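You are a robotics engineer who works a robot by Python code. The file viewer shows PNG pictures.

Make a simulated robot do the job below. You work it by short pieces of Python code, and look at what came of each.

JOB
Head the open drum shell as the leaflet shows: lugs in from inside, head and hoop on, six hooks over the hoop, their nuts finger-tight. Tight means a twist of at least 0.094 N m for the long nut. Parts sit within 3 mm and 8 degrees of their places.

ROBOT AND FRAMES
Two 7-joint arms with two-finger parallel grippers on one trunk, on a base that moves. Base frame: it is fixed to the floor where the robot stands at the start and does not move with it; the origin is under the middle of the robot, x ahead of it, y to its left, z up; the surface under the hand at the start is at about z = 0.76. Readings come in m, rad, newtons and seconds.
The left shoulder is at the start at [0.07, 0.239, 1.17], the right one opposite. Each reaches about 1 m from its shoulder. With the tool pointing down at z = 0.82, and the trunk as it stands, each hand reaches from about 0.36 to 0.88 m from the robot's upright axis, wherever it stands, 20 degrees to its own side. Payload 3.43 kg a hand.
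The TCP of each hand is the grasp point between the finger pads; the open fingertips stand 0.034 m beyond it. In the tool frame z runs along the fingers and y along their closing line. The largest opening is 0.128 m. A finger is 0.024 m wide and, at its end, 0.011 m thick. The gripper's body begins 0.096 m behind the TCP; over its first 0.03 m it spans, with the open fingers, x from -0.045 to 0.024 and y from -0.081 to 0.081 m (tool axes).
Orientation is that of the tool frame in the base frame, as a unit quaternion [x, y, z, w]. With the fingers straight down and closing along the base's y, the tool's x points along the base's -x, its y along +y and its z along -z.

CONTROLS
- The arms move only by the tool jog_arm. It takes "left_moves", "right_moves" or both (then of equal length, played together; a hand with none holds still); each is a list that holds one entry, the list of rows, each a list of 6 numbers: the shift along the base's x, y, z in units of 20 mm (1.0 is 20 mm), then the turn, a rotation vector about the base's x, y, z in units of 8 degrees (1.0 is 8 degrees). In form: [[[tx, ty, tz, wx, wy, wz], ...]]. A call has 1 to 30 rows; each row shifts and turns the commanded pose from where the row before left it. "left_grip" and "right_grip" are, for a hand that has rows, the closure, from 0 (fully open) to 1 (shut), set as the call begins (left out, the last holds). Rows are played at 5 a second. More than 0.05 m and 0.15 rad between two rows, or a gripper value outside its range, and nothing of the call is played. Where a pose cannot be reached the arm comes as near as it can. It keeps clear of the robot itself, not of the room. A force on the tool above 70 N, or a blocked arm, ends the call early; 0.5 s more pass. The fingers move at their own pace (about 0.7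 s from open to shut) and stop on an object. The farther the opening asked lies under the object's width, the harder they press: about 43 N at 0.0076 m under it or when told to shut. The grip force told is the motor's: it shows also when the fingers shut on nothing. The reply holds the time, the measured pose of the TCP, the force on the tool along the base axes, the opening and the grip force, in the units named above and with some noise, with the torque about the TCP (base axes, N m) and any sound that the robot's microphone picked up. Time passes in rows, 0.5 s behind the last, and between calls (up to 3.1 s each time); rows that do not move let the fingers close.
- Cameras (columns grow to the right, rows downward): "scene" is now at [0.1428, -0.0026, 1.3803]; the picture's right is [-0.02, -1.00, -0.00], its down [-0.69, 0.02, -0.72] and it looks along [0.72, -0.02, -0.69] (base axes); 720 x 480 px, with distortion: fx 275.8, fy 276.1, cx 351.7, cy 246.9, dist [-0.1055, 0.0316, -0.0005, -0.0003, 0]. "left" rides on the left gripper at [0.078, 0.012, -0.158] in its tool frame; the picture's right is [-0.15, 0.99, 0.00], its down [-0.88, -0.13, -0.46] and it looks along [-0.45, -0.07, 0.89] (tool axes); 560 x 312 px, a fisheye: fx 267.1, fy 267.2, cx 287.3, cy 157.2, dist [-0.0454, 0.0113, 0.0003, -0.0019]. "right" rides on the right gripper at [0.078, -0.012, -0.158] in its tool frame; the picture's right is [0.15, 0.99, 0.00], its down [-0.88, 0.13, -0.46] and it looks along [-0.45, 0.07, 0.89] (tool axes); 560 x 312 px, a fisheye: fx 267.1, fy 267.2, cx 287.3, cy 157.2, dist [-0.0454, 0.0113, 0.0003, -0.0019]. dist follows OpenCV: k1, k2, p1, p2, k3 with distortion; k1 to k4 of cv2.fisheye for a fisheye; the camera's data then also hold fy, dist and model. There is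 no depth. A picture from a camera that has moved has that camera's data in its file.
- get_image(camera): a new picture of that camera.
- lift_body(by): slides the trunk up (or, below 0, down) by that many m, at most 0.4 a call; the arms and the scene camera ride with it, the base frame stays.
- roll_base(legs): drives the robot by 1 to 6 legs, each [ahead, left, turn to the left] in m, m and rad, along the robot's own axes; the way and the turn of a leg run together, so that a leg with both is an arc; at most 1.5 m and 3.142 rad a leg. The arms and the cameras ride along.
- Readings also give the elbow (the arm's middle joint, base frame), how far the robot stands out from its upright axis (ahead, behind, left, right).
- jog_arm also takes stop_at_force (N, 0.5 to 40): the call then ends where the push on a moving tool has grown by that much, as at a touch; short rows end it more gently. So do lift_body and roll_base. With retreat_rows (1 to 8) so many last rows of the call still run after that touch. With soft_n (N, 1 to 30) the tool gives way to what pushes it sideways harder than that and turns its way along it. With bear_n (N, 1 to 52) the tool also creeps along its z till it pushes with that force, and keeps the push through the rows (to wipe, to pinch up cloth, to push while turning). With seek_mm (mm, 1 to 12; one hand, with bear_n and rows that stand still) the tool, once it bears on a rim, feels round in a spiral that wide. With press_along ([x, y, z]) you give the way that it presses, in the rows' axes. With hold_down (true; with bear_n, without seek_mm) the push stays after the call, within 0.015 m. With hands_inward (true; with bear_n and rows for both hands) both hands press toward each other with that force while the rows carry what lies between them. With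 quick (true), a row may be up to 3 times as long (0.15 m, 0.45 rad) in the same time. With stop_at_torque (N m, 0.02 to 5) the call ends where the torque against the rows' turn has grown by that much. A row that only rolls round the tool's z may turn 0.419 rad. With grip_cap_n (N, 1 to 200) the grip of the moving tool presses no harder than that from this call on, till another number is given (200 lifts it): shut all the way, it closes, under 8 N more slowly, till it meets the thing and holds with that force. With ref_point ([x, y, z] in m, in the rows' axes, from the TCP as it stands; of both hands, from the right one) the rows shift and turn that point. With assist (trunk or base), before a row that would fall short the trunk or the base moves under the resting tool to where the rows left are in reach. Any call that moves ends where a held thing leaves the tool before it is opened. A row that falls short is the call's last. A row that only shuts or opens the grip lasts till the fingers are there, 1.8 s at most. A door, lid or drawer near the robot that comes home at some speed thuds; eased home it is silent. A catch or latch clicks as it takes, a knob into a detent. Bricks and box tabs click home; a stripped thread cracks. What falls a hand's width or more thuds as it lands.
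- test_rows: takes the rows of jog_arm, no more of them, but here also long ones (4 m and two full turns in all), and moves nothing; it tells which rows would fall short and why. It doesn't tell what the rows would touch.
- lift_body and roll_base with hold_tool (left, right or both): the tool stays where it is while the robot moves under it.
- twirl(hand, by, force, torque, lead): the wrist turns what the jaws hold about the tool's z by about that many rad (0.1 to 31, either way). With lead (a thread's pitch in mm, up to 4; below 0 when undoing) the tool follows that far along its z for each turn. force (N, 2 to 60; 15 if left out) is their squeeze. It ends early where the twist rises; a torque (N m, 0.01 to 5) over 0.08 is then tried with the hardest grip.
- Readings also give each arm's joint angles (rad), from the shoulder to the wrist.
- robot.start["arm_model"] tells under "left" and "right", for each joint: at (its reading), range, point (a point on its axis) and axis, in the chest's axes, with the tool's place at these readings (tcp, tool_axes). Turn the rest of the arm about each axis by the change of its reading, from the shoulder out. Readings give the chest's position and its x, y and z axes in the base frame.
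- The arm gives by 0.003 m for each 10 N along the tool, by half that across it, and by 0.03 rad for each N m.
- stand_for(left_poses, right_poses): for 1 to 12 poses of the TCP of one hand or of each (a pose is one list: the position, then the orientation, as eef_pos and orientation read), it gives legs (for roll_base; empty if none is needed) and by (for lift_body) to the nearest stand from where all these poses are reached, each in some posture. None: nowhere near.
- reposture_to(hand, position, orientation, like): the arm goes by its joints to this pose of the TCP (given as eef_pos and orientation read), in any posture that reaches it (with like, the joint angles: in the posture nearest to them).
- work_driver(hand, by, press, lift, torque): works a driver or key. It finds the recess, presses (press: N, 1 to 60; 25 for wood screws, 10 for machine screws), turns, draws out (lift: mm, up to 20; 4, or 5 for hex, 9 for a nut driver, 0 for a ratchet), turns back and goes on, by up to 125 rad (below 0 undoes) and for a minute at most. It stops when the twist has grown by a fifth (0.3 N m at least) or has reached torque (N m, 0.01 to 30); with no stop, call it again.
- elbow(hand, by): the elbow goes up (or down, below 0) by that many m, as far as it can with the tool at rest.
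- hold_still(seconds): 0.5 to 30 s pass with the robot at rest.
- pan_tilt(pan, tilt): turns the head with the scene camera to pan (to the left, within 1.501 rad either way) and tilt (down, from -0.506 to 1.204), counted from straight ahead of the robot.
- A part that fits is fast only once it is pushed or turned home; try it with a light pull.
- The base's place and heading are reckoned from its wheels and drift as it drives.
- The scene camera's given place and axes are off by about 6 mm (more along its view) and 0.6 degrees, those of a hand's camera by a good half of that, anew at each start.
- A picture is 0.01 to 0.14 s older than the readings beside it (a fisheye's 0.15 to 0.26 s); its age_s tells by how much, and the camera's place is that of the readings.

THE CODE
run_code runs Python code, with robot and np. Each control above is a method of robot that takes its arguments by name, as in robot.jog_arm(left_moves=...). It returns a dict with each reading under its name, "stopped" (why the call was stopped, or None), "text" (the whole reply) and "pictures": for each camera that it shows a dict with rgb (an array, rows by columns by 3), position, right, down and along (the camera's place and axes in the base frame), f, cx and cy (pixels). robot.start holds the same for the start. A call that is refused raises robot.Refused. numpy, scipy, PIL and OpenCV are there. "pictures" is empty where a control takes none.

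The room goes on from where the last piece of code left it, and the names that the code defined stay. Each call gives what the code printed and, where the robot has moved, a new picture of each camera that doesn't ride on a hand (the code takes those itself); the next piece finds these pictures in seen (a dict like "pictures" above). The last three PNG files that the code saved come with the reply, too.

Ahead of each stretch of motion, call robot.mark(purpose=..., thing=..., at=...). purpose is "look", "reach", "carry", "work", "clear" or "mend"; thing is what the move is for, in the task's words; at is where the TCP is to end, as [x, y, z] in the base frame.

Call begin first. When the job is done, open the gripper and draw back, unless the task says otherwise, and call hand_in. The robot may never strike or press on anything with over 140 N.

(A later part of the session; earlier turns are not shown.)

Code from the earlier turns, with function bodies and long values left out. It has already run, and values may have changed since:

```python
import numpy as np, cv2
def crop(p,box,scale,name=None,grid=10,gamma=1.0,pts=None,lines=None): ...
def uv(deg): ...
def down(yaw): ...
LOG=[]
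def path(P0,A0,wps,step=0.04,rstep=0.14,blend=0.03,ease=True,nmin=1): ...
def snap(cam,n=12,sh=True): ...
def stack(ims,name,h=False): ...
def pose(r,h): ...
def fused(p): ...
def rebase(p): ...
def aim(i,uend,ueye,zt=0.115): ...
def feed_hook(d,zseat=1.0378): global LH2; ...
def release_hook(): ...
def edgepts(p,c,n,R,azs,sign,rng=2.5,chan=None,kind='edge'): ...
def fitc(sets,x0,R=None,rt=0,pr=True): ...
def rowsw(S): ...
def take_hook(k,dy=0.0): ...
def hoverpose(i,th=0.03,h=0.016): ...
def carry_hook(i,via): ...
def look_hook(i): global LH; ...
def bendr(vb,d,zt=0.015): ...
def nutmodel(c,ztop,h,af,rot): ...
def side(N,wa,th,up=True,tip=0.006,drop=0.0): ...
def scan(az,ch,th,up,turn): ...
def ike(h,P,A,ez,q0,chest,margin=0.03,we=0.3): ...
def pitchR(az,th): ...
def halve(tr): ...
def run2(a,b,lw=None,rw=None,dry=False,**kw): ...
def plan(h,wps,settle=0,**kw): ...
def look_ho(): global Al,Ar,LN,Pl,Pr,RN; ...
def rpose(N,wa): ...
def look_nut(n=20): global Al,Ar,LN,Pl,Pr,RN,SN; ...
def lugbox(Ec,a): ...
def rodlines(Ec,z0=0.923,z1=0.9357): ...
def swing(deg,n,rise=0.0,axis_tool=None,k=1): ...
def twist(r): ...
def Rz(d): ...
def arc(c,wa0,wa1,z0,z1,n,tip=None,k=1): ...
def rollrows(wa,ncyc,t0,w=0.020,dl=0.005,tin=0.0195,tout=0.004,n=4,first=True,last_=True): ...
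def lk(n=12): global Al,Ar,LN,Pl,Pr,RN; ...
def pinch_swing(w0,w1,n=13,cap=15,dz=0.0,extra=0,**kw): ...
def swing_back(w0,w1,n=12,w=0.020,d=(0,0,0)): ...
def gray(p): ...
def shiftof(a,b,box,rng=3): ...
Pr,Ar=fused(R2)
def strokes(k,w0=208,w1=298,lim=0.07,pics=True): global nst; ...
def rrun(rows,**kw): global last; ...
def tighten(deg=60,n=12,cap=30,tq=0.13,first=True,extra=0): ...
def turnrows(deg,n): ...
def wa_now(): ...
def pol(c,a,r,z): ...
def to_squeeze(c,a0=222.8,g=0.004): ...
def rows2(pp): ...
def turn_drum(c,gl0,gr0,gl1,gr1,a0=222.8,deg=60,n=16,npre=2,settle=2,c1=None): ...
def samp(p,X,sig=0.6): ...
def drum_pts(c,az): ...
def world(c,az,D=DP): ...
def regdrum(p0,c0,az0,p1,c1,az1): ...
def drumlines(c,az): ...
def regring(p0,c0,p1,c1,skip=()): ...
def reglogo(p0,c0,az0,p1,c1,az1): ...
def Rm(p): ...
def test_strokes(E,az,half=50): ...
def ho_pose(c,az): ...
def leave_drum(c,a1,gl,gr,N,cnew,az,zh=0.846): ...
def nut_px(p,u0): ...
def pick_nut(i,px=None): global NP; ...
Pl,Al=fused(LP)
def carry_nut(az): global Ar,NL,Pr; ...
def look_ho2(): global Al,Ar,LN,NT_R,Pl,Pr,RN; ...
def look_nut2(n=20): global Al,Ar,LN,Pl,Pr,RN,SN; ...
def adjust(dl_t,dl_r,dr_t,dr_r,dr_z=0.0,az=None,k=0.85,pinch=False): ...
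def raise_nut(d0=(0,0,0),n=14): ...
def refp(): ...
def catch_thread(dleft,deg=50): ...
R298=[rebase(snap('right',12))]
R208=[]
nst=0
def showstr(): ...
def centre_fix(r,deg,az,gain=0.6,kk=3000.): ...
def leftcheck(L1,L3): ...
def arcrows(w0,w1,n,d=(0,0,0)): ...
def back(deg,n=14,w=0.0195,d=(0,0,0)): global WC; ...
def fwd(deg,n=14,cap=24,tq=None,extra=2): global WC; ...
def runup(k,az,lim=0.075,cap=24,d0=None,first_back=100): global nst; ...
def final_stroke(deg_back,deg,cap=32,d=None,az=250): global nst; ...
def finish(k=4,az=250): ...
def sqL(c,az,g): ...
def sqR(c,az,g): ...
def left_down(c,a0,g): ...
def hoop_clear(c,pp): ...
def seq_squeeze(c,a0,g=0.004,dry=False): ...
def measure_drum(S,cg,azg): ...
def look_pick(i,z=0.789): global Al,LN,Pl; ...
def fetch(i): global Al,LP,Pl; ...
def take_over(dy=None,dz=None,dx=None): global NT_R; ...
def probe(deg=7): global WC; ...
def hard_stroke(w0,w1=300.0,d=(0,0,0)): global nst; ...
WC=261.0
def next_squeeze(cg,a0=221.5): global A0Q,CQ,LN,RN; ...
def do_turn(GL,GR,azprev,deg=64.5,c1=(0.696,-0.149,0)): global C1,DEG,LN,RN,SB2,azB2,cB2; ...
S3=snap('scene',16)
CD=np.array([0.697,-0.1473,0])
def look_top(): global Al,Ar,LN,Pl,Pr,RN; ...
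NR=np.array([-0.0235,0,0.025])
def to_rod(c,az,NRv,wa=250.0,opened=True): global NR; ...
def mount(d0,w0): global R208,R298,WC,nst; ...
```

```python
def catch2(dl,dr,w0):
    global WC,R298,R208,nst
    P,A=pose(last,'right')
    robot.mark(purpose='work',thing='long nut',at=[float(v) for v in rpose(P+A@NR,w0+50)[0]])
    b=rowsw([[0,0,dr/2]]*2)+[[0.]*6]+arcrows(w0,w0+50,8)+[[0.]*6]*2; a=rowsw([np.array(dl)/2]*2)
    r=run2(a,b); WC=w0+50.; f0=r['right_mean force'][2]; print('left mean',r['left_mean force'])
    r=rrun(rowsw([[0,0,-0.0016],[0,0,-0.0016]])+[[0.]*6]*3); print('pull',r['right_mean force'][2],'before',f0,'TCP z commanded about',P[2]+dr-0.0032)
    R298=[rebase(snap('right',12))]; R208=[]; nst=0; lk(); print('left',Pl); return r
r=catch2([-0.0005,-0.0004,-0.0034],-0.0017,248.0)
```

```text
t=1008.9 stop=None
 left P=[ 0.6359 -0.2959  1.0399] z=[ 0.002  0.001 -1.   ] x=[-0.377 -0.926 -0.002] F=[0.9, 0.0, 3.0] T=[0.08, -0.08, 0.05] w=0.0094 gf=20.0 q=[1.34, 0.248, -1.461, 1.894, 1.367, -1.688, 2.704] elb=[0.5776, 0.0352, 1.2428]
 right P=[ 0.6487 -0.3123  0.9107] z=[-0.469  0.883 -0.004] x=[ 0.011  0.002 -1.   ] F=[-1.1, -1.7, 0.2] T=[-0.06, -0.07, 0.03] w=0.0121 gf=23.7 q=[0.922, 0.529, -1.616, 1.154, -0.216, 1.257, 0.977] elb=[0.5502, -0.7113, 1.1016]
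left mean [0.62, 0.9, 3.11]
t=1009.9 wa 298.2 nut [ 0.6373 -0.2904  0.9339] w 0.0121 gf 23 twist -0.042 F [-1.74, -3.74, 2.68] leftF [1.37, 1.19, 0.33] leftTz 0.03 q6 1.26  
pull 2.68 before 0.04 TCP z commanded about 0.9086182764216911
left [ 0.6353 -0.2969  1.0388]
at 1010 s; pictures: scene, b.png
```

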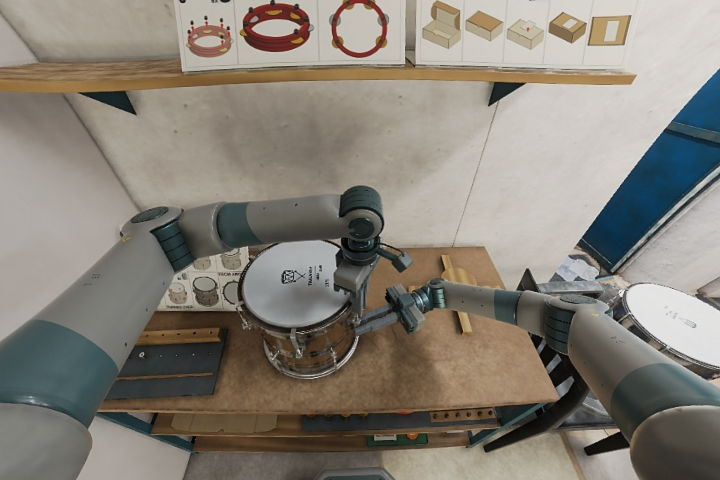

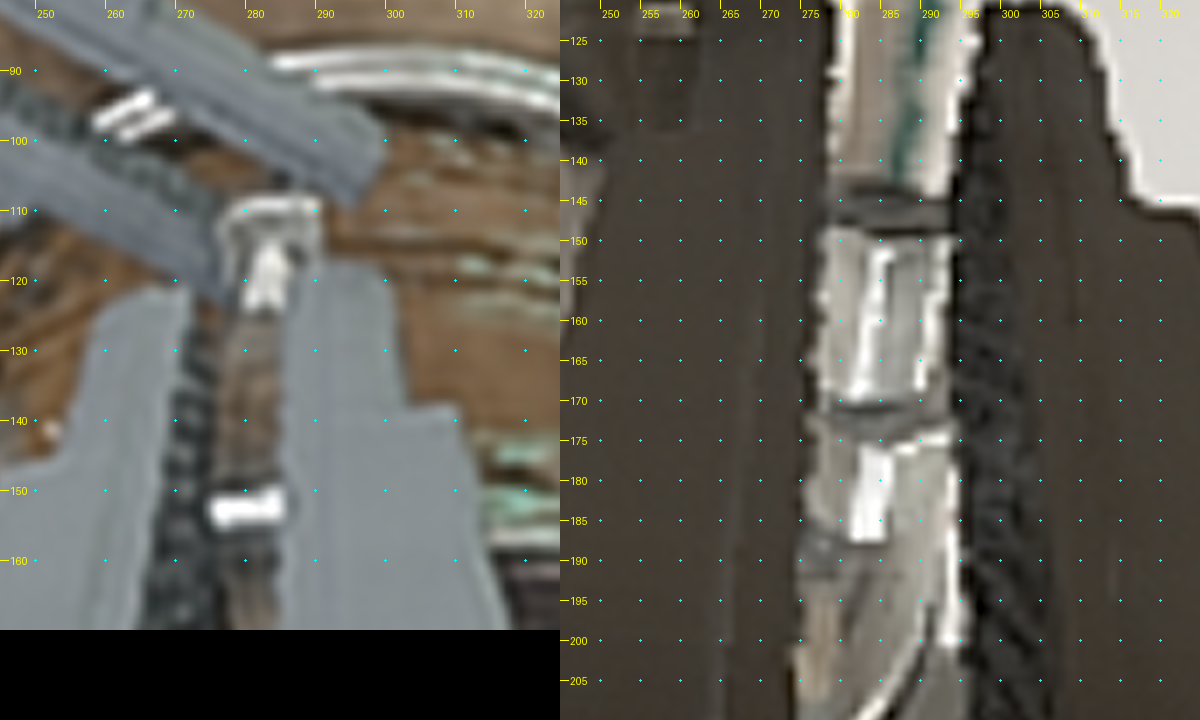

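```python
r=rrun(rowsw([[-0.0004,-0.001,-0.0012]])+[[0.]*6]*3)
R298.append(rebase(snap('right',12))); print(fused(R298[-1])[0]+Ar@NR)
print('nut top',shiftof(R298[0],R298[1],(279,162,293,172)),'lug',shiftof(R298[0],R298[1],(279,175,294,192)))
```

```text
t=1010.8 wa 298.0 nut [ 0.6375 -0.2904  0.9339] w 0.0121 gf 24 twist -0.012 F [-2.34, -1.03, 5.08] leftF [1.86, 0.19, -0.22] leftTz -0.01 q6 1.27  
[ 0.6375 -0.2906  0.9338]
nut top (0.997, np.float64(0.0), np.float64(0.0)) lug (0.992, np.float64(0.0), np.float64(0.0))
at 1011 s; pictures: scene
```

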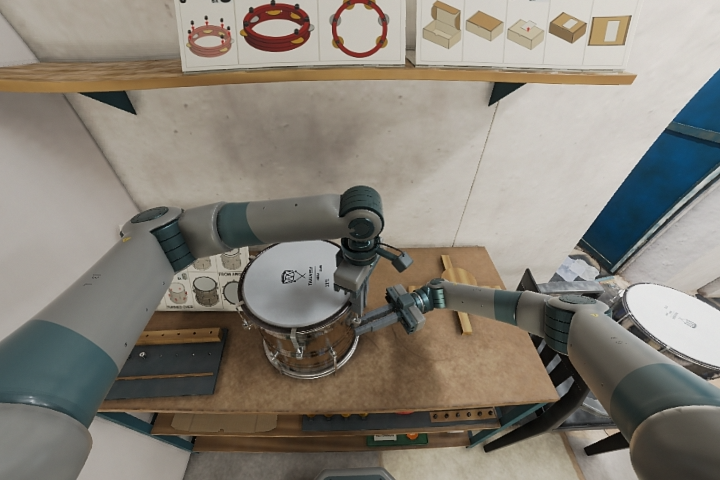

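```python
NR=np.array([-0.0222,0,0.0262]); d0=np.array([0.0003,-0.0017,0.0068])
t=robot.test_rows(right_moves=[arcrows(WC,WC-100,14,d0)+arcrows(WC-100,WC,14)])['text']; print(t)
if t.strip()=='every row is in reach':
    r=runup(6,247.5,d0=d0,lim=0.07); showstr(); print([LOG[i]['right_elbow'] for i in (-2,-1)],[LOG[i]['right_joint angles'] for i in (-2,-1)])
```

```text
every row is in reach
t=1017.1 wa 197.9 nut [ 0.6372 -0.2909  0.9348] w 0.0197 gf 0 twist -0.011 F [0.5, 0.2, -0.5] leftF [1.7, 3.1, 0.7] leftTz 0.04 q6 -0.25  
t=1020.9 wa 298.0 nut [ 0.6364 -0.2913  0.9355] w 0.0140 gf 25 twist -0.038 F [-0.05, -0.55, 3.14] leftF [1.67, 3.59, 0.85] leftTz 0.03 q6 1.43  
t=1024.9 wa 198.1 nut [ 0.6368 -0.2914  0.9345] w 0.0190 gf 0 twist 0.022 F [-0.3, -1.0, 0.4] leftF [1.4, 4.0, 0.5] leftTz 0.03 q6 -0.19  
t=1028.6 wa 297.8 nut [ 0.6365 -0.292   0.9345] w 0.0123 gf 25 twist -0.008 F [0.27, -0.34, 0.8] leftF [0.62, 3.2, 0.26] leftTz 0.03 q6 1.42  
t=1032.5 wa 198.0 nut [ 0.6372 -0.2923  0.9342] w 0.0195 gf 0 twist -0.026 F [-0.1, -0.2, -0.2] leftF [0.5, 1.7, 0.3] leftTz 0.01 q6 -0.14  
t=1036.8 wa 297.7 nut [ 0.636  -0.2921  0.9345] w 0.0137 gf 25 twist 0.027 F [-0.87, -0.21, 0.98] leftF [1.8, 2.29, -0.5] leftTz 0.02 q6 1.41  
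t=1040.9 wa 197.9 nut [ 0.6359 -0.29    0.9363] w 0.0199 gf 0 twist -0.042 F [-0.3, 0.8, 0.2] leftF [0.5, 0.7, 1.5] leftTz 0.06 q6 -0.41  
t=1045.0 wa 297.7 nut [ 0.6376 -0.293   0.9349] w 0.0121 gf 23 twist 0.026 F [-0.74, -0.58, 1.2] leftF [1.32, 1.78, -1.44] leftTz 0.01 q6 1.46  
t=1048.8 wa 197.9 nut [ 0.6363 -0.2907  0.9342] w 0.0194 gf 0 twist -0.028 F [-0.1, 0.7, 0.7] leftF [-1.0, -0.5, 1.3] leftTz -0.02 q6 -0.39  
t=1053.1 wa 297.7 nut [ 0.6362 -0.2929  0.9346] w 0.0136 gf 25 twist -0.040 F [-0.76, -0.18, 1.91] leftF [1.4, 0.74, -0.76] leftTz 0.00 q6 1.45  
t=1057.0 wa 197.9 nut [ 0.6375 -0.2914  0.9354] w 0.0194 gf 0 twist -0.026 F [-0.4, 0.1, -1.4] leftF [0.3, 0.5, 0.5] leftTz 0.00 q6 -0.38  
t=1060.7 wa 297.8 nut [ 0.6368 -0.2931  0.9342] w 0.0120 gf 24 twist -0.036 F [-0.2, -0.96, 2.12] leftF [-0.18, 0.28, -1.99] leftTz 0.03 q6 1.45  
strokes 6
[[0.1261, -0.5876, 0.9192], [0.4754, -0.689, 1.0131]] [[-0.304, 0.093, -0.586, 1.957, -1.445, -0.377, 1.33], [0.583, 0.436, -0.878, 1.162, -0.813, 1.452, 1.333]]
at 1061 s; pictures: scene, b.png, a.png
```

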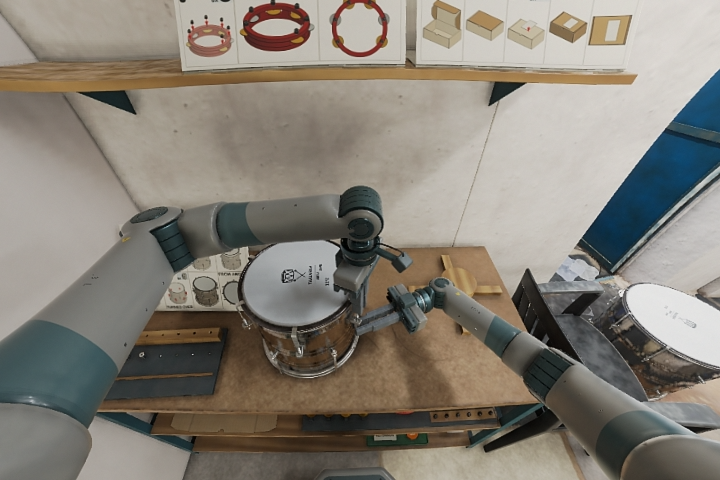

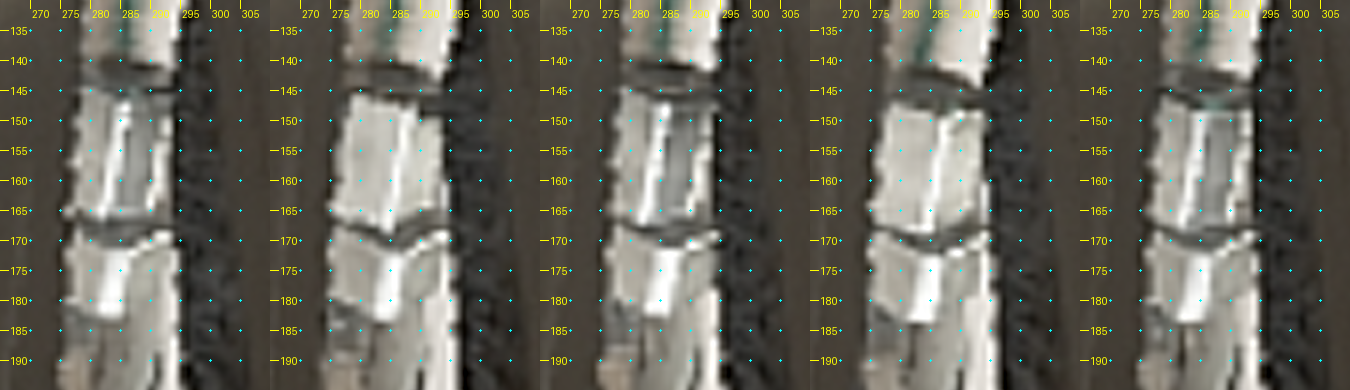

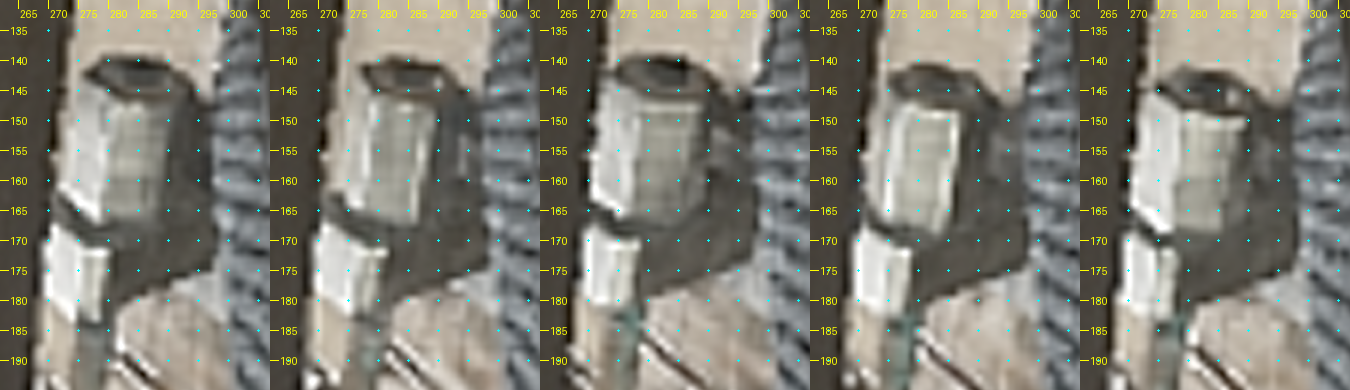

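```python
def runup2(k,az,wlo,whi,lim=0.06,cap=28,d0=None):
    global nst
    for i in range(k):
        d=np.array(d0) if (i==0 and d0 is not None) else centre_fix(last,100,az,gain=0.5)
        lag=last['right_gripper_width']>0.0131
        w0=WC-(120-(whi-wlo))-60 if lag else wlo+(WC-whi)
        if lag: print('   lag; start at',w0)
        r=back(WC-w0,n=int((WC-w0)/7.3)+1,d=d)
        if r['stopped'] or np.linalg.norm(r['right_ft_force'])>4.5: print('odd'); return r
        R208.append(rebase(snap('right',6)))
        r=fwd(whi-w0,n=int((whi-w0)/7.3)+1,cap=cap,tq=0.25); nst+=1; R298.append(rebase(snap('right',6)))
        tw=0.6*twist(r)-0.4*r['left_ft_torque'][2]
        if r['stopped'] or twist(r)<-0.1 or tw<-lim or np.linalg.norm(r['right_mean force'])>6: print('halt'); return r
    return r
t=robot.test_rows(right_moves=[arcrows(WC,194,15)+arcrows(194,298,15)])['text']; print(t)
if t.strip()=='every row is in reach':
    r=runup2(6,247.5,194,298,d0=(0,-0.0003,0.0012)); showstr()
```

```text
every row is in reach
t=1064.8 wa 193.9 nut [ 0.6376 -0.2896  0.9367] w 0.0193 gf 0 twist 0.013 F [0.4, 0.0, 0.4] leftF [-1.4, 0.7, -0.3] leftTz -0.01 q6 -0.40  
t=1068.7 wa 298.0 nut [ 0.6376 -0.2928  0.9359] w 0.0126 gf 24 twist -0.006 F [-1.36, 0.41, 4.43] leftF [1.32, -1.22, -0.54] leftTz -0.02 q6 1.45  
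t=1073.3 wa 193.8 nut [ 0.6361 -0.2915  0.9357] w 0.0195 gf 0 twist -0.033 F [-0.1, 0.1, -0.2] leftF [0.1, -0.6, -0.7] leftTz -0.01 q6 -0.31  
t=1078.0 wa 297.7 nut [ 0.6363 -0.2924  0.9359] w 0.0124 gf 26 twist 0.028 F [-0.98, 0.05, 2.66] leftF [1.5, 0.13, -0.85] leftTz 0.00 q6 1.42  
t=1082.9 wa 194.2 nut [ 0.6376 -0.2925  0.9354] w 0.0194 gf 0 twist 0.000 F [0.0, 0.0, -0.8] leftF [0.0, 0.4, -1.5] leftTz 0.00 q6 -0.52  
t=1087.2 wa 297.9 nut [ 0.6358 -0.2936  0.9354] w 0.0125 gf 24 twist -0.005 F [-1.31, -0.38, 1.21] leftF [1.22, 0.33, -0.67] leftTz 0.01 q6 1.47  
t=1091.2 wa 193.8 nut [ 0.636  -0.2929  0.9367] w 0.0192 gf 0 twist -0.024 F [-0.7, -0.4, -0.9] leftF [0.6, 0.7, -1.1] leftTz 0.03 q6 -0.51  
t=1095.2 wa 297.9 nut [ 0.6344 -0.2935  0.9352] w 0.0124 gf 24 twist -0.064 F [-0.1, 0.66, 3.34] leftF [1.07, 0.71, -1.55] leftTz -0.01 q6 1.48  
t=1099.1 wa 193.9 nut [ 0.6361 -0.2913  0.9363] w 0.0190 gf 0 twist -0.008 F [0.0, 0.3, 0.2] leftF [0.2, -0.3, -1.3] leftTz 0.00 q6 -0.52  
t=1103.1 wa 297.5 nut [ 0.6362 -0.294   0.936 ] w 0.0124 gf 25 twist -0.005 F [0.33, 1.46, 0.45] leftF [1.89, 0.28, -1.03] leftTz 0.00 q6 1.47  
t=1107.0 wa 193.9 nut [ 0.6378 -0.2929  0.9366] w 0.0192 gf 0 twist -0.002 F [-0.7, 0.3, 0.7] leftF [1.7, 0.9, -0.9] leftTz 0.01 q6 -0.52  
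t=1111.2 wa 297.8 nut [ 0.6364 -0.2938  0.9369] w 0.0125 gf 24 twist -0.038 F [0.72, 2.9, 1.33] leftF [1.11, 0.33, -1.53] leftTz 0.02 q6 1.47  
strokes 12
at 1111 s; pictures: scene, b.png, a.png
```

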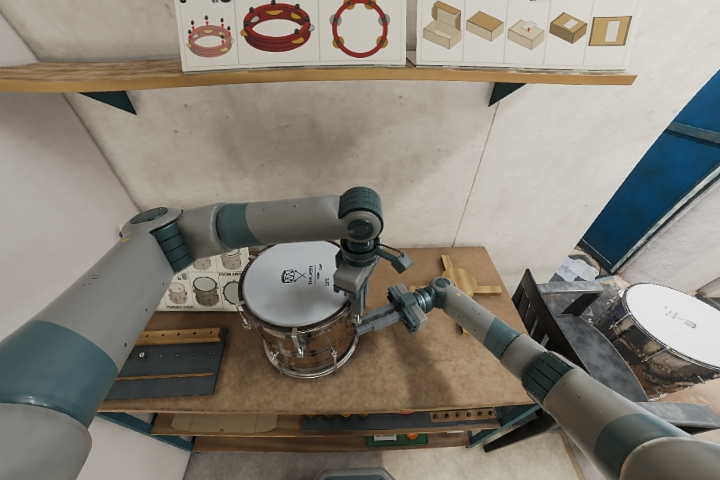

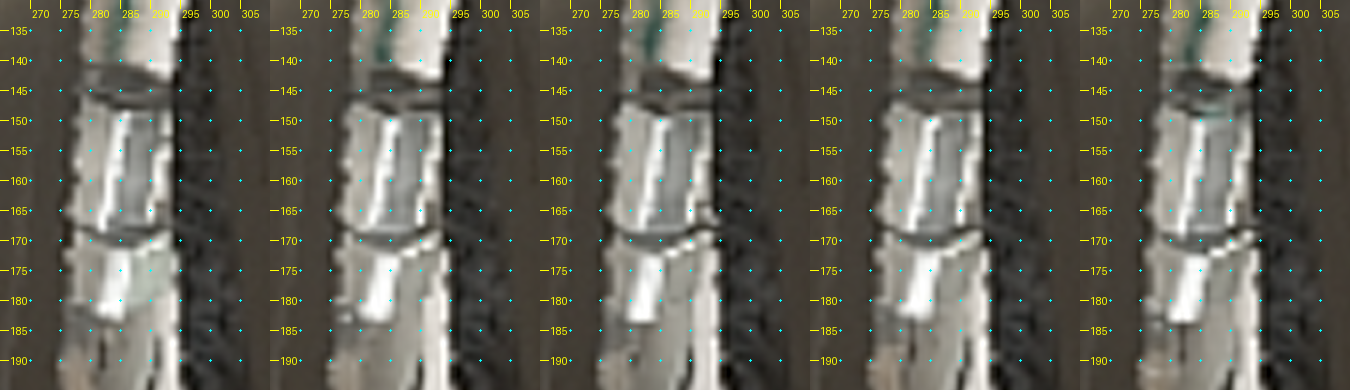

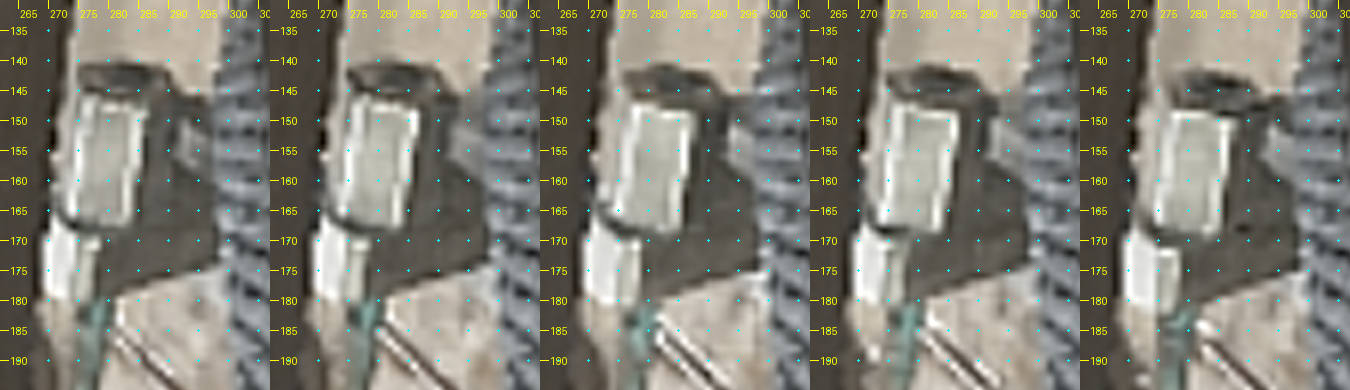

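```python
r=runup2(4,247.5,194,298,d0=(0.0003,0.0003,0.0008)); showstr()
```

```text
t=1115.2 wa 193.7 nut [ 0.6363 -0.2913  0.9361] w 0.0191 gf 0 twist 0.005 F [0.4, -0.5, -0.2] leftF [1.1, 0.6, -0.2] leftTz 0.00 q6 -0.53  
t=1119.1 wa 297.9 nut [ 0.638  -0.294   0.9364] w 0.0123 gf 25 twist 0.003 F [-1.29, 0.22, 0.29] leftF [1.08, 1.01, -1.13] leftTz 0.05 q6 1.48  
t=1123.0 wa 193.7 nut [ 0.6362 -0.2923  0.9361] w 0.0192 gf 0 twist -0.052 F [-0.7, 0.3, -0.1] leftF [1.3, -0.1, -1.4] leftTz -0.01 q6 -0.55  
t=1127.0 wa 297.7 nut [ 0.6373 -0.2924  0.9358] w 0.0124 gf 25 twist -0.064 F [1.05, -1.52, 0.36] leftF [-0.04, 1.68, -1.23] leftTz 0.06 q6 1.48  
halt
strokes 14
at 1127 s; pictures: scene, b.png, a.png
```

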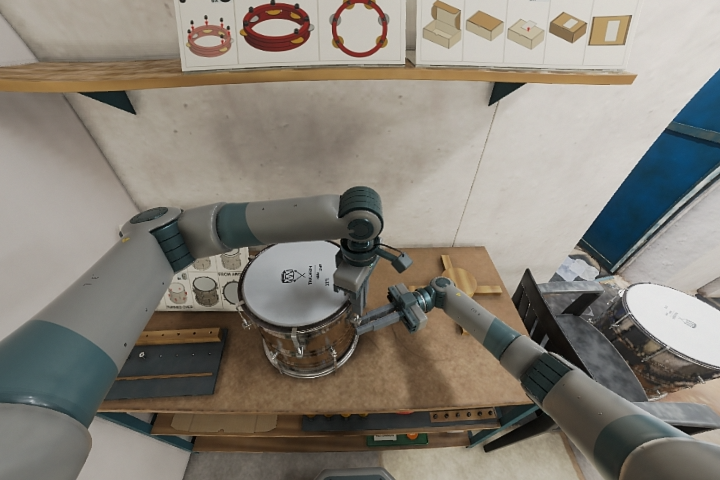

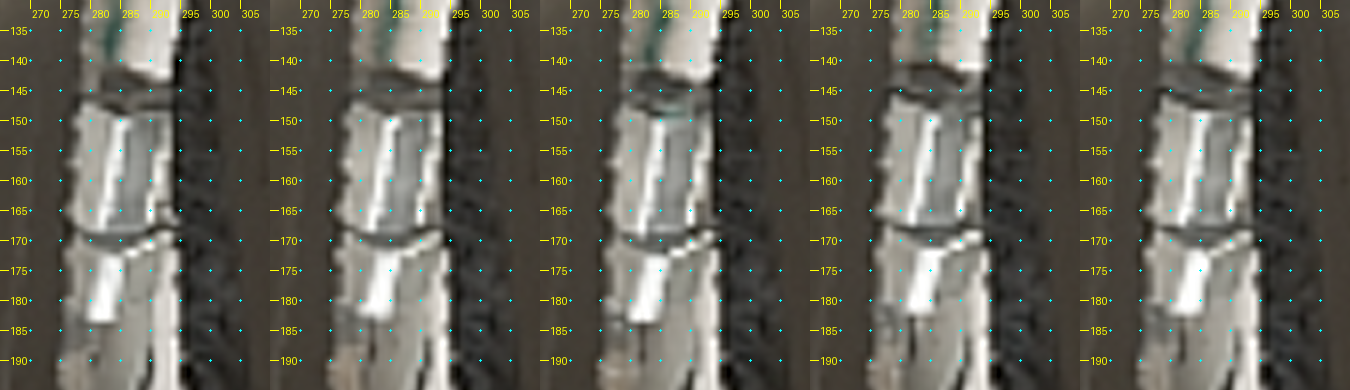

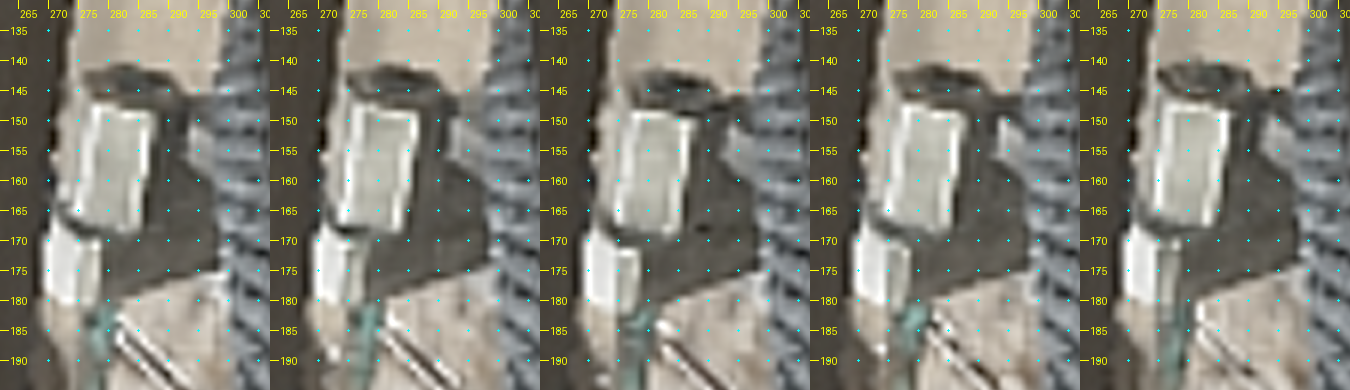

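```python
def finish2(az,whi,starts):
    global nst
    for w0 in starts:
        lag=last['right_gripper_width']>0.0129
        if lag: w0=whi-76
        r=back(WC-w0,n=int((WC-w0)/7.3)+1,d=centre_fix(last,100,az,gain=0.4))
        r=fwd(whi-w0,n=int((whi-w0)/5.5)+1,cap=45,tq=0.2); nst+=1; R298.append(rebase(snap('right',8)))
        print('   twist right %.3f, left Tz %.2f'%(twist(r),r['left_ft_torque'][2]), r['right_ft_torque'],r['right_ft_force'],[l for l in r['text'].split('\n') if 'heard' in l])
        if r['stopped'] or twist(r)<-0.17: break
    return r
r=finish2(247.5,298,[194,238,238,238]); showstr()
```

```text
t=1130.9 wa 193.6 nut [ 0.6366 -0.2913  0.9382] w 0.0191 gf 0 twist 0.031 F [0.1, -0.4, 0.7] leftF [1.3, -0.7, -1.9] leftTz 0.06 q6 -0.58  
t=1135.7 wa 297.8 nut [ 0.6368 -0.2932  0.9379] w 0.0133 gf 43 twist -0.111 F [1.98, 0.27, 1.12] leftF [-0.11, 0.52, -1.4] leftTz 0.10 q6 1.49  
   twist right -0.111, left Tz 0.10 [-0.02, 0.01, -0.16] [0.9, 2.2, 1.3] []
t=1138.9 wa 221.8 nut [ 0.6375 -0.2933  0.9368] w 0.0192 gf 0 twist 0.006 F [-0.2, -0.5, 0.0] leftF [0.4, 1.2, -1.3] leftTz 0.04 q6 -0.21  
t=1142.6 wa 297.5 nut [ 0.6369 -0.2918  0.9368] w 0.0123 gf 43 twist -0.134 F [0.58, 1.01, 0.33] leftF [0.64, -0.26, -1.97] leftTz 0.08 q6 1.50  
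   twist right -0.134, left Tz 0.08 [0.09, 0.02, -0.16] [1.0, 1.9, -1.4] []
t=1145.6 wa 238.0 nut [ 0.6359 -0.2931  0.9359] w 0.0190 gf 0 twist -0.063 F [-0.7, -0.2, -0.5] leftF [1.5, 0.8, -2.4] leftTz -0.01 q6 0.26  
t=1149.1 wa 297.3 nut [ 0.6379 -0.2941  0.9371] w 0.0122 gf 43 twist -0.095 F [2.87, -0.18, -0.29] leftF [-2.01, -1.32, -2.28] leftTz 0.09 q6 1.49 stopped in row 14 (right hand): the torque grew by the amount asked; the commanded pose is now the measured one {'stopped in row 14 (right hand)': 'the torque grew by the amount asked; the commanded pose is now the measured one'}
   twist right -0.095, left Tz 0.09 [-0.03, -0.02, -0.16] [0.5, 3.2, 0.0] []
strokes 17
at 1149 s; pictures: scene, b.png, a.png
```

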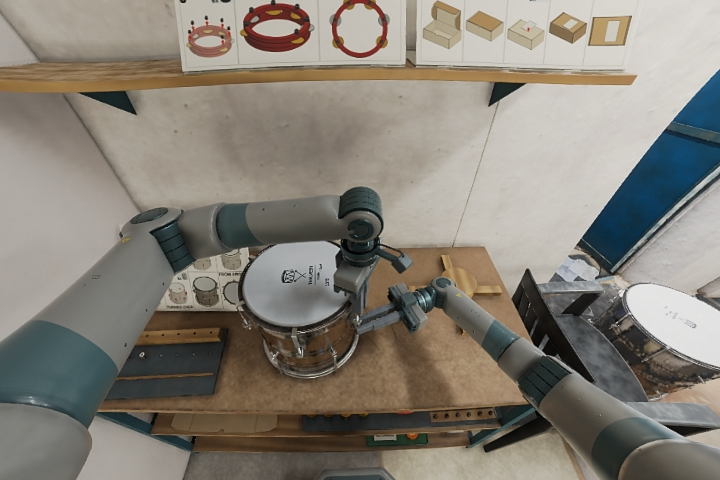

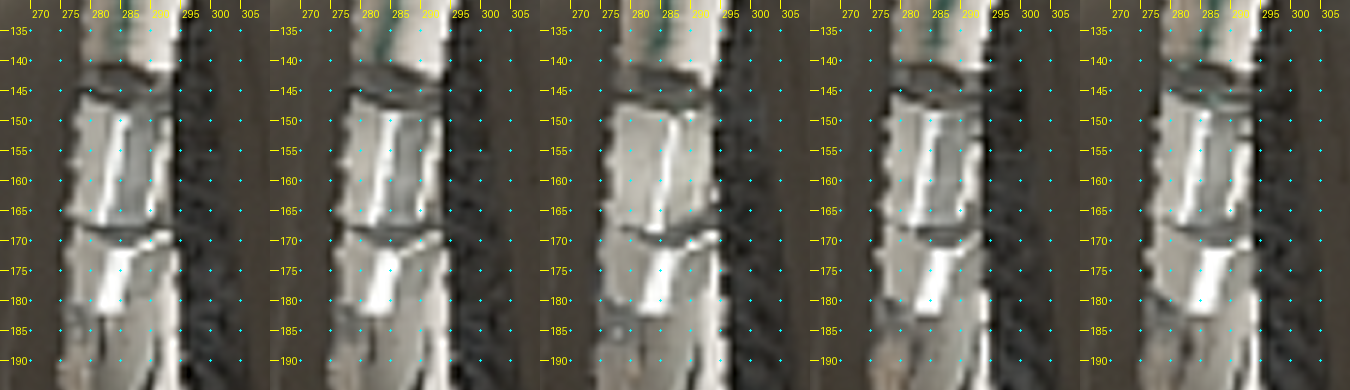

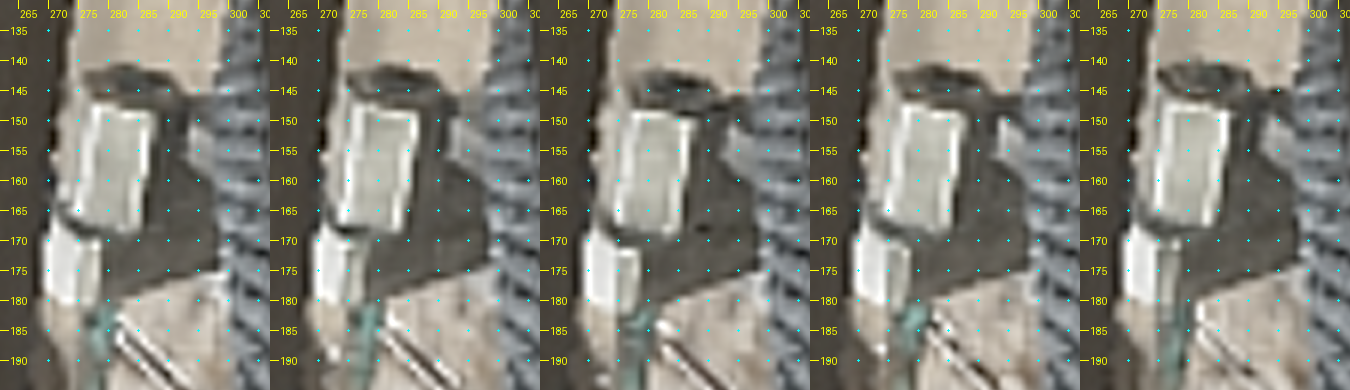

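```python
r=probe(11); print([l for l in r['text'].split('\n') if 'heard' in l]); R298.append(rebase(snap('right',8))); showstr()
```

```text
t=1150.4 wa 307.9 nut [ 0.6387 -0.2948  0.9377] w 0.0121 gf 43 twist -0.168 F [3.37, 2.6, -1.1] leftF [-2.02, -2.53, -0.21] leftTz 0.08 q6 1.71  
    [-0.04, -0.02, -0.28] [0.03, -0.07, 0.08]
[]
strokes 17
at 1150 s; pictures: scene, b.png, a.png
```

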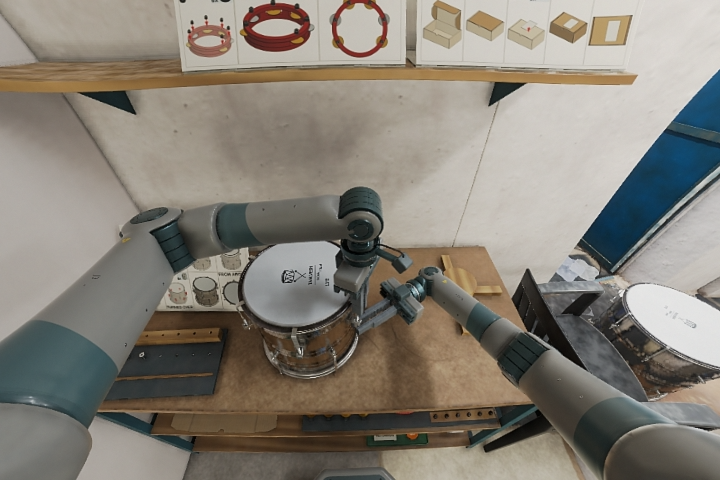

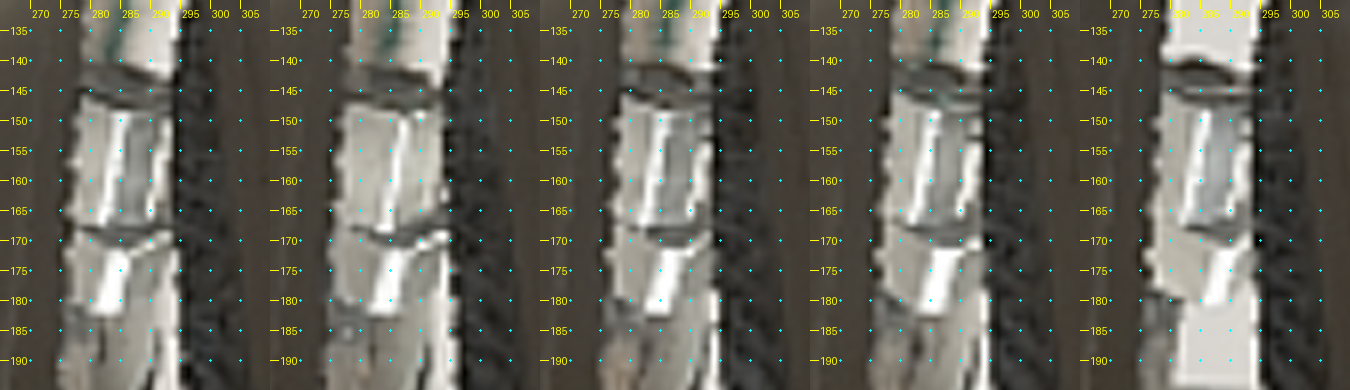

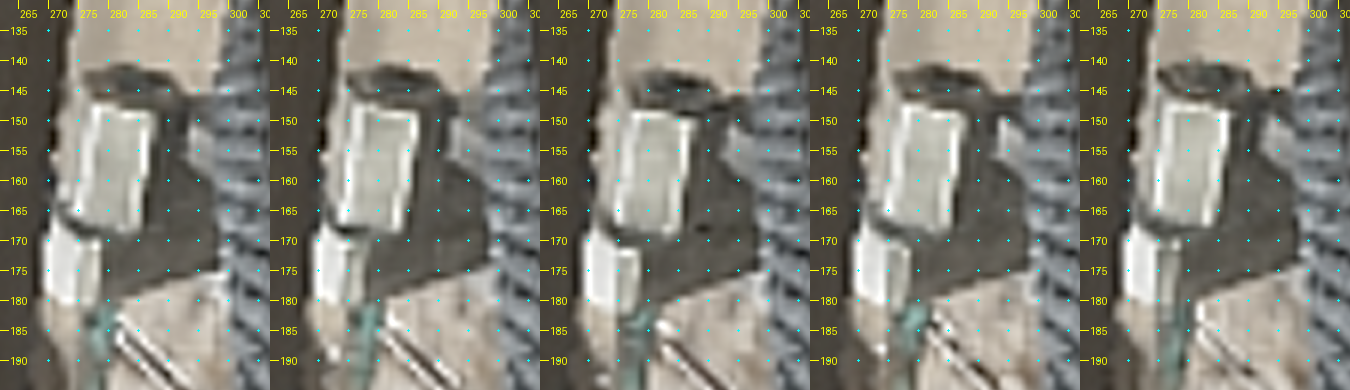

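```python
r=back(WC-246,n=9,d=(0.0006,0.0006,0))
r=fwd(40,n=9,cap=45,tq=0.29); R298.append(rebase(snap('right',8)))
print('   twist right %.3f, left Tz %.2f'%(twist(r),r['left_ft_torque'][2]), r['right_ft_torque'],r['right_ft_force'],[l for l in r['text'].split('\n') if 'heard' in l]); lk()
```

```text
t=1153.6 wa 246.0 nut [ 0.6381 -0.2933  0.9361] w 0.0189 gf 0 twist -0.007 F [-0.7, 0.0, 0.1] leftF [-0.9, -1.0, 1.2] leftTz 0.06 q6 0.42  
t=1157.3 wa 285.7 nut [ 0.6392 -0.2932  0.937 ] w 0.0136 gf 43 twist -0.074 F [-0.74, -0.7, 0.06] leftF [2.79, -0.55, -0.52] leftTz 0.06 q6 1.24  
   twist right -0.074, left Tz 0.06 [0.04, 0.02, -0.05] [-0.7, -1.3, 0.7] []
at 1157 s; pictures: scene, b.png
```

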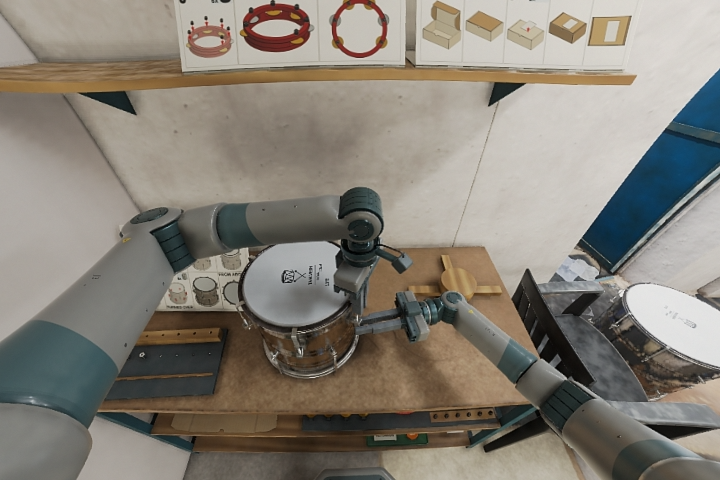

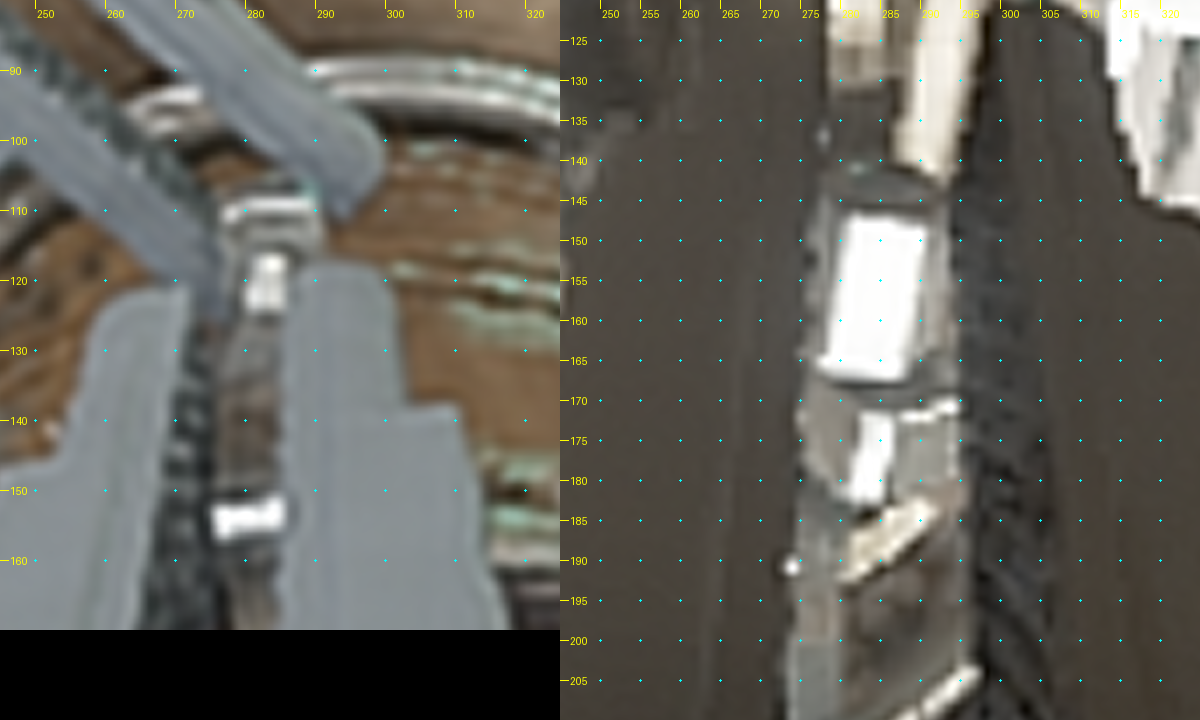

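```python
GL,GR=next_squeeze(CD,a0=219.5); print(GL,GR)
```

```text
[ 0.6979 -0.1468  0.    ] 0.8500337823199554
[0.0399 0.0287 0.0125 0.0063 0.0071 0.0098 0.0116]
every row is in reach
t=1159.0 stop=None
 left P=[ 0.6332 -0.2946  1.0873] z=[ 0.009 -0.003 -1.   ] x=[-0.372 -0.928 -0.   ] F=[0.3, 0.2, -0.3] T=[0.0, 0.02, 0.0] w=0.0493 gf=0.1 q=[1.4, 0.246, -1.403, 1.916, 1.445, -1.74, 2.733] elb=[0.5829, 0.0336, 1.2697]
 right P=[ 0.6573 -0.3573  0.915 ] z=[-0.275  0.961 -0.003] x=[ 0.008 -0.001 -1.   ] F=[-0.8, 0.5, 0.3] T=[-0.03, 0.01, 0.0] w=0.0204 gf=0.0 q=[0.426, 0.513, -0.677, 1.312, -0.873, 1.333, 1.395] elb=[0.4236, -0.7244, 1.001]
t=1163.8 stop=None
 left P=[ 0.8209 -0.0457  0.9849] z=[-0.329 -0.273 -0.904] x=[-0.7   -0.572  0.428] F=[0.2, 0.3, 0.2] T=[0.0, -0.01, -0.01] w=0.0493 gf=0.0 q=[1.302, 0.347, -1.312, 0.74, 1.642, -1.744, 0.972] elb=[0.565, 0.0782, 1.2348]
 right P=[ 0.566  -0.2543  0.9597] z=[ 0.768  0.641 -0.   ] x=[-0.002  0.002 -1.   ] F=[0.3, 0.8, -0.1] T=[0.02, -0.01, -0.01] w=0.0494 gf=0.1 q=[0.024, 0.475, -1.065, 2.131, -1.098, -0.569, 1.306] elb=[0.2693, -0.7206, 0.9423]
[-0.0017 -0.0012 -0.0009] [-0.0014  0.0005 -0.0003]
0.0019595505624660117 0.004813564300370478
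at 1164 s; pictures: scene, a.png, b.png
```

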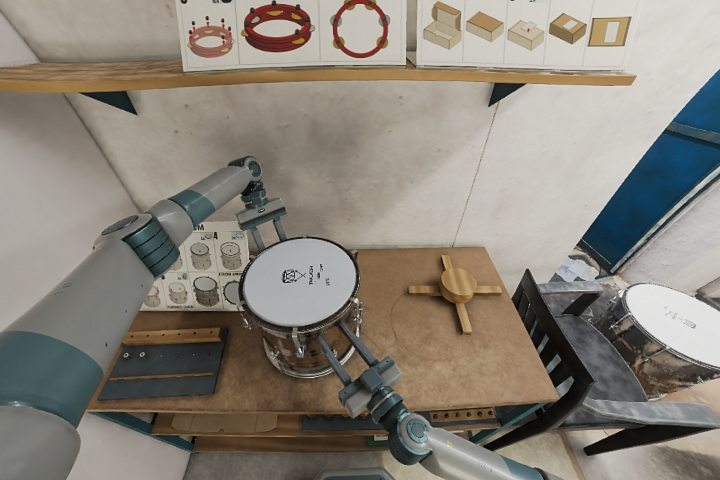

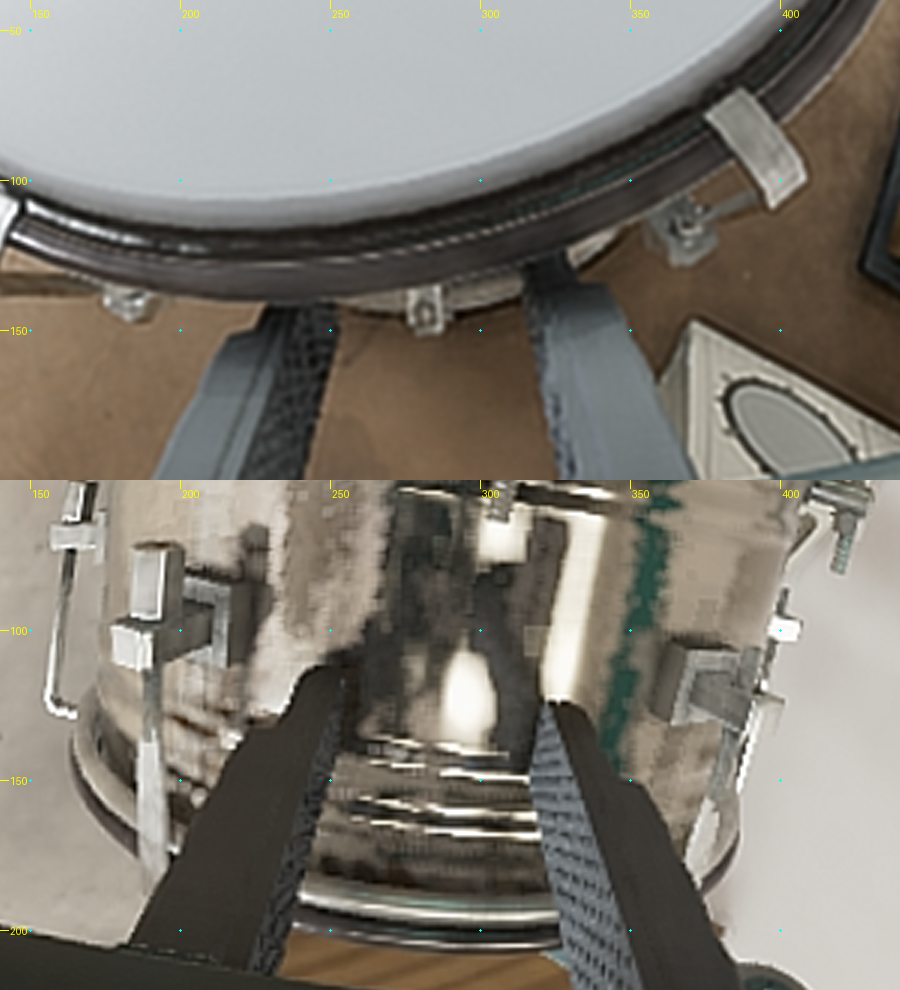

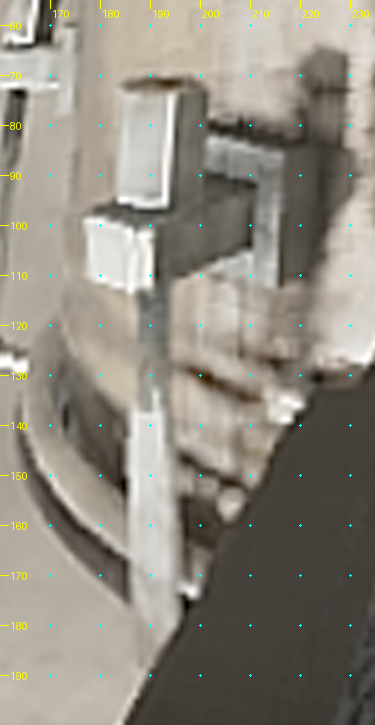

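```python
RN=rebase(snap('right',32)); S4=snap('scene',32); LN=rebase(snap('left',24))
stack([crop(RN,(145,40,200,145),8,grid=10,gamma=0.8),crop(S4,(335,240,370,275),16,grid=5,gamma=0.8),crop(S3,(335,240,370,275),16,grid=5,gamma=0.8)],'b.png',h=True)
stack([crop(S4,(225,225,375,365),6,grid=20,gamma=0.8),crop(LN,(0,0,560,200),2,grid=50,gamma=0.8)],'a.png')
```

```text
at 1164 s; pictures: b.png, a.png
```

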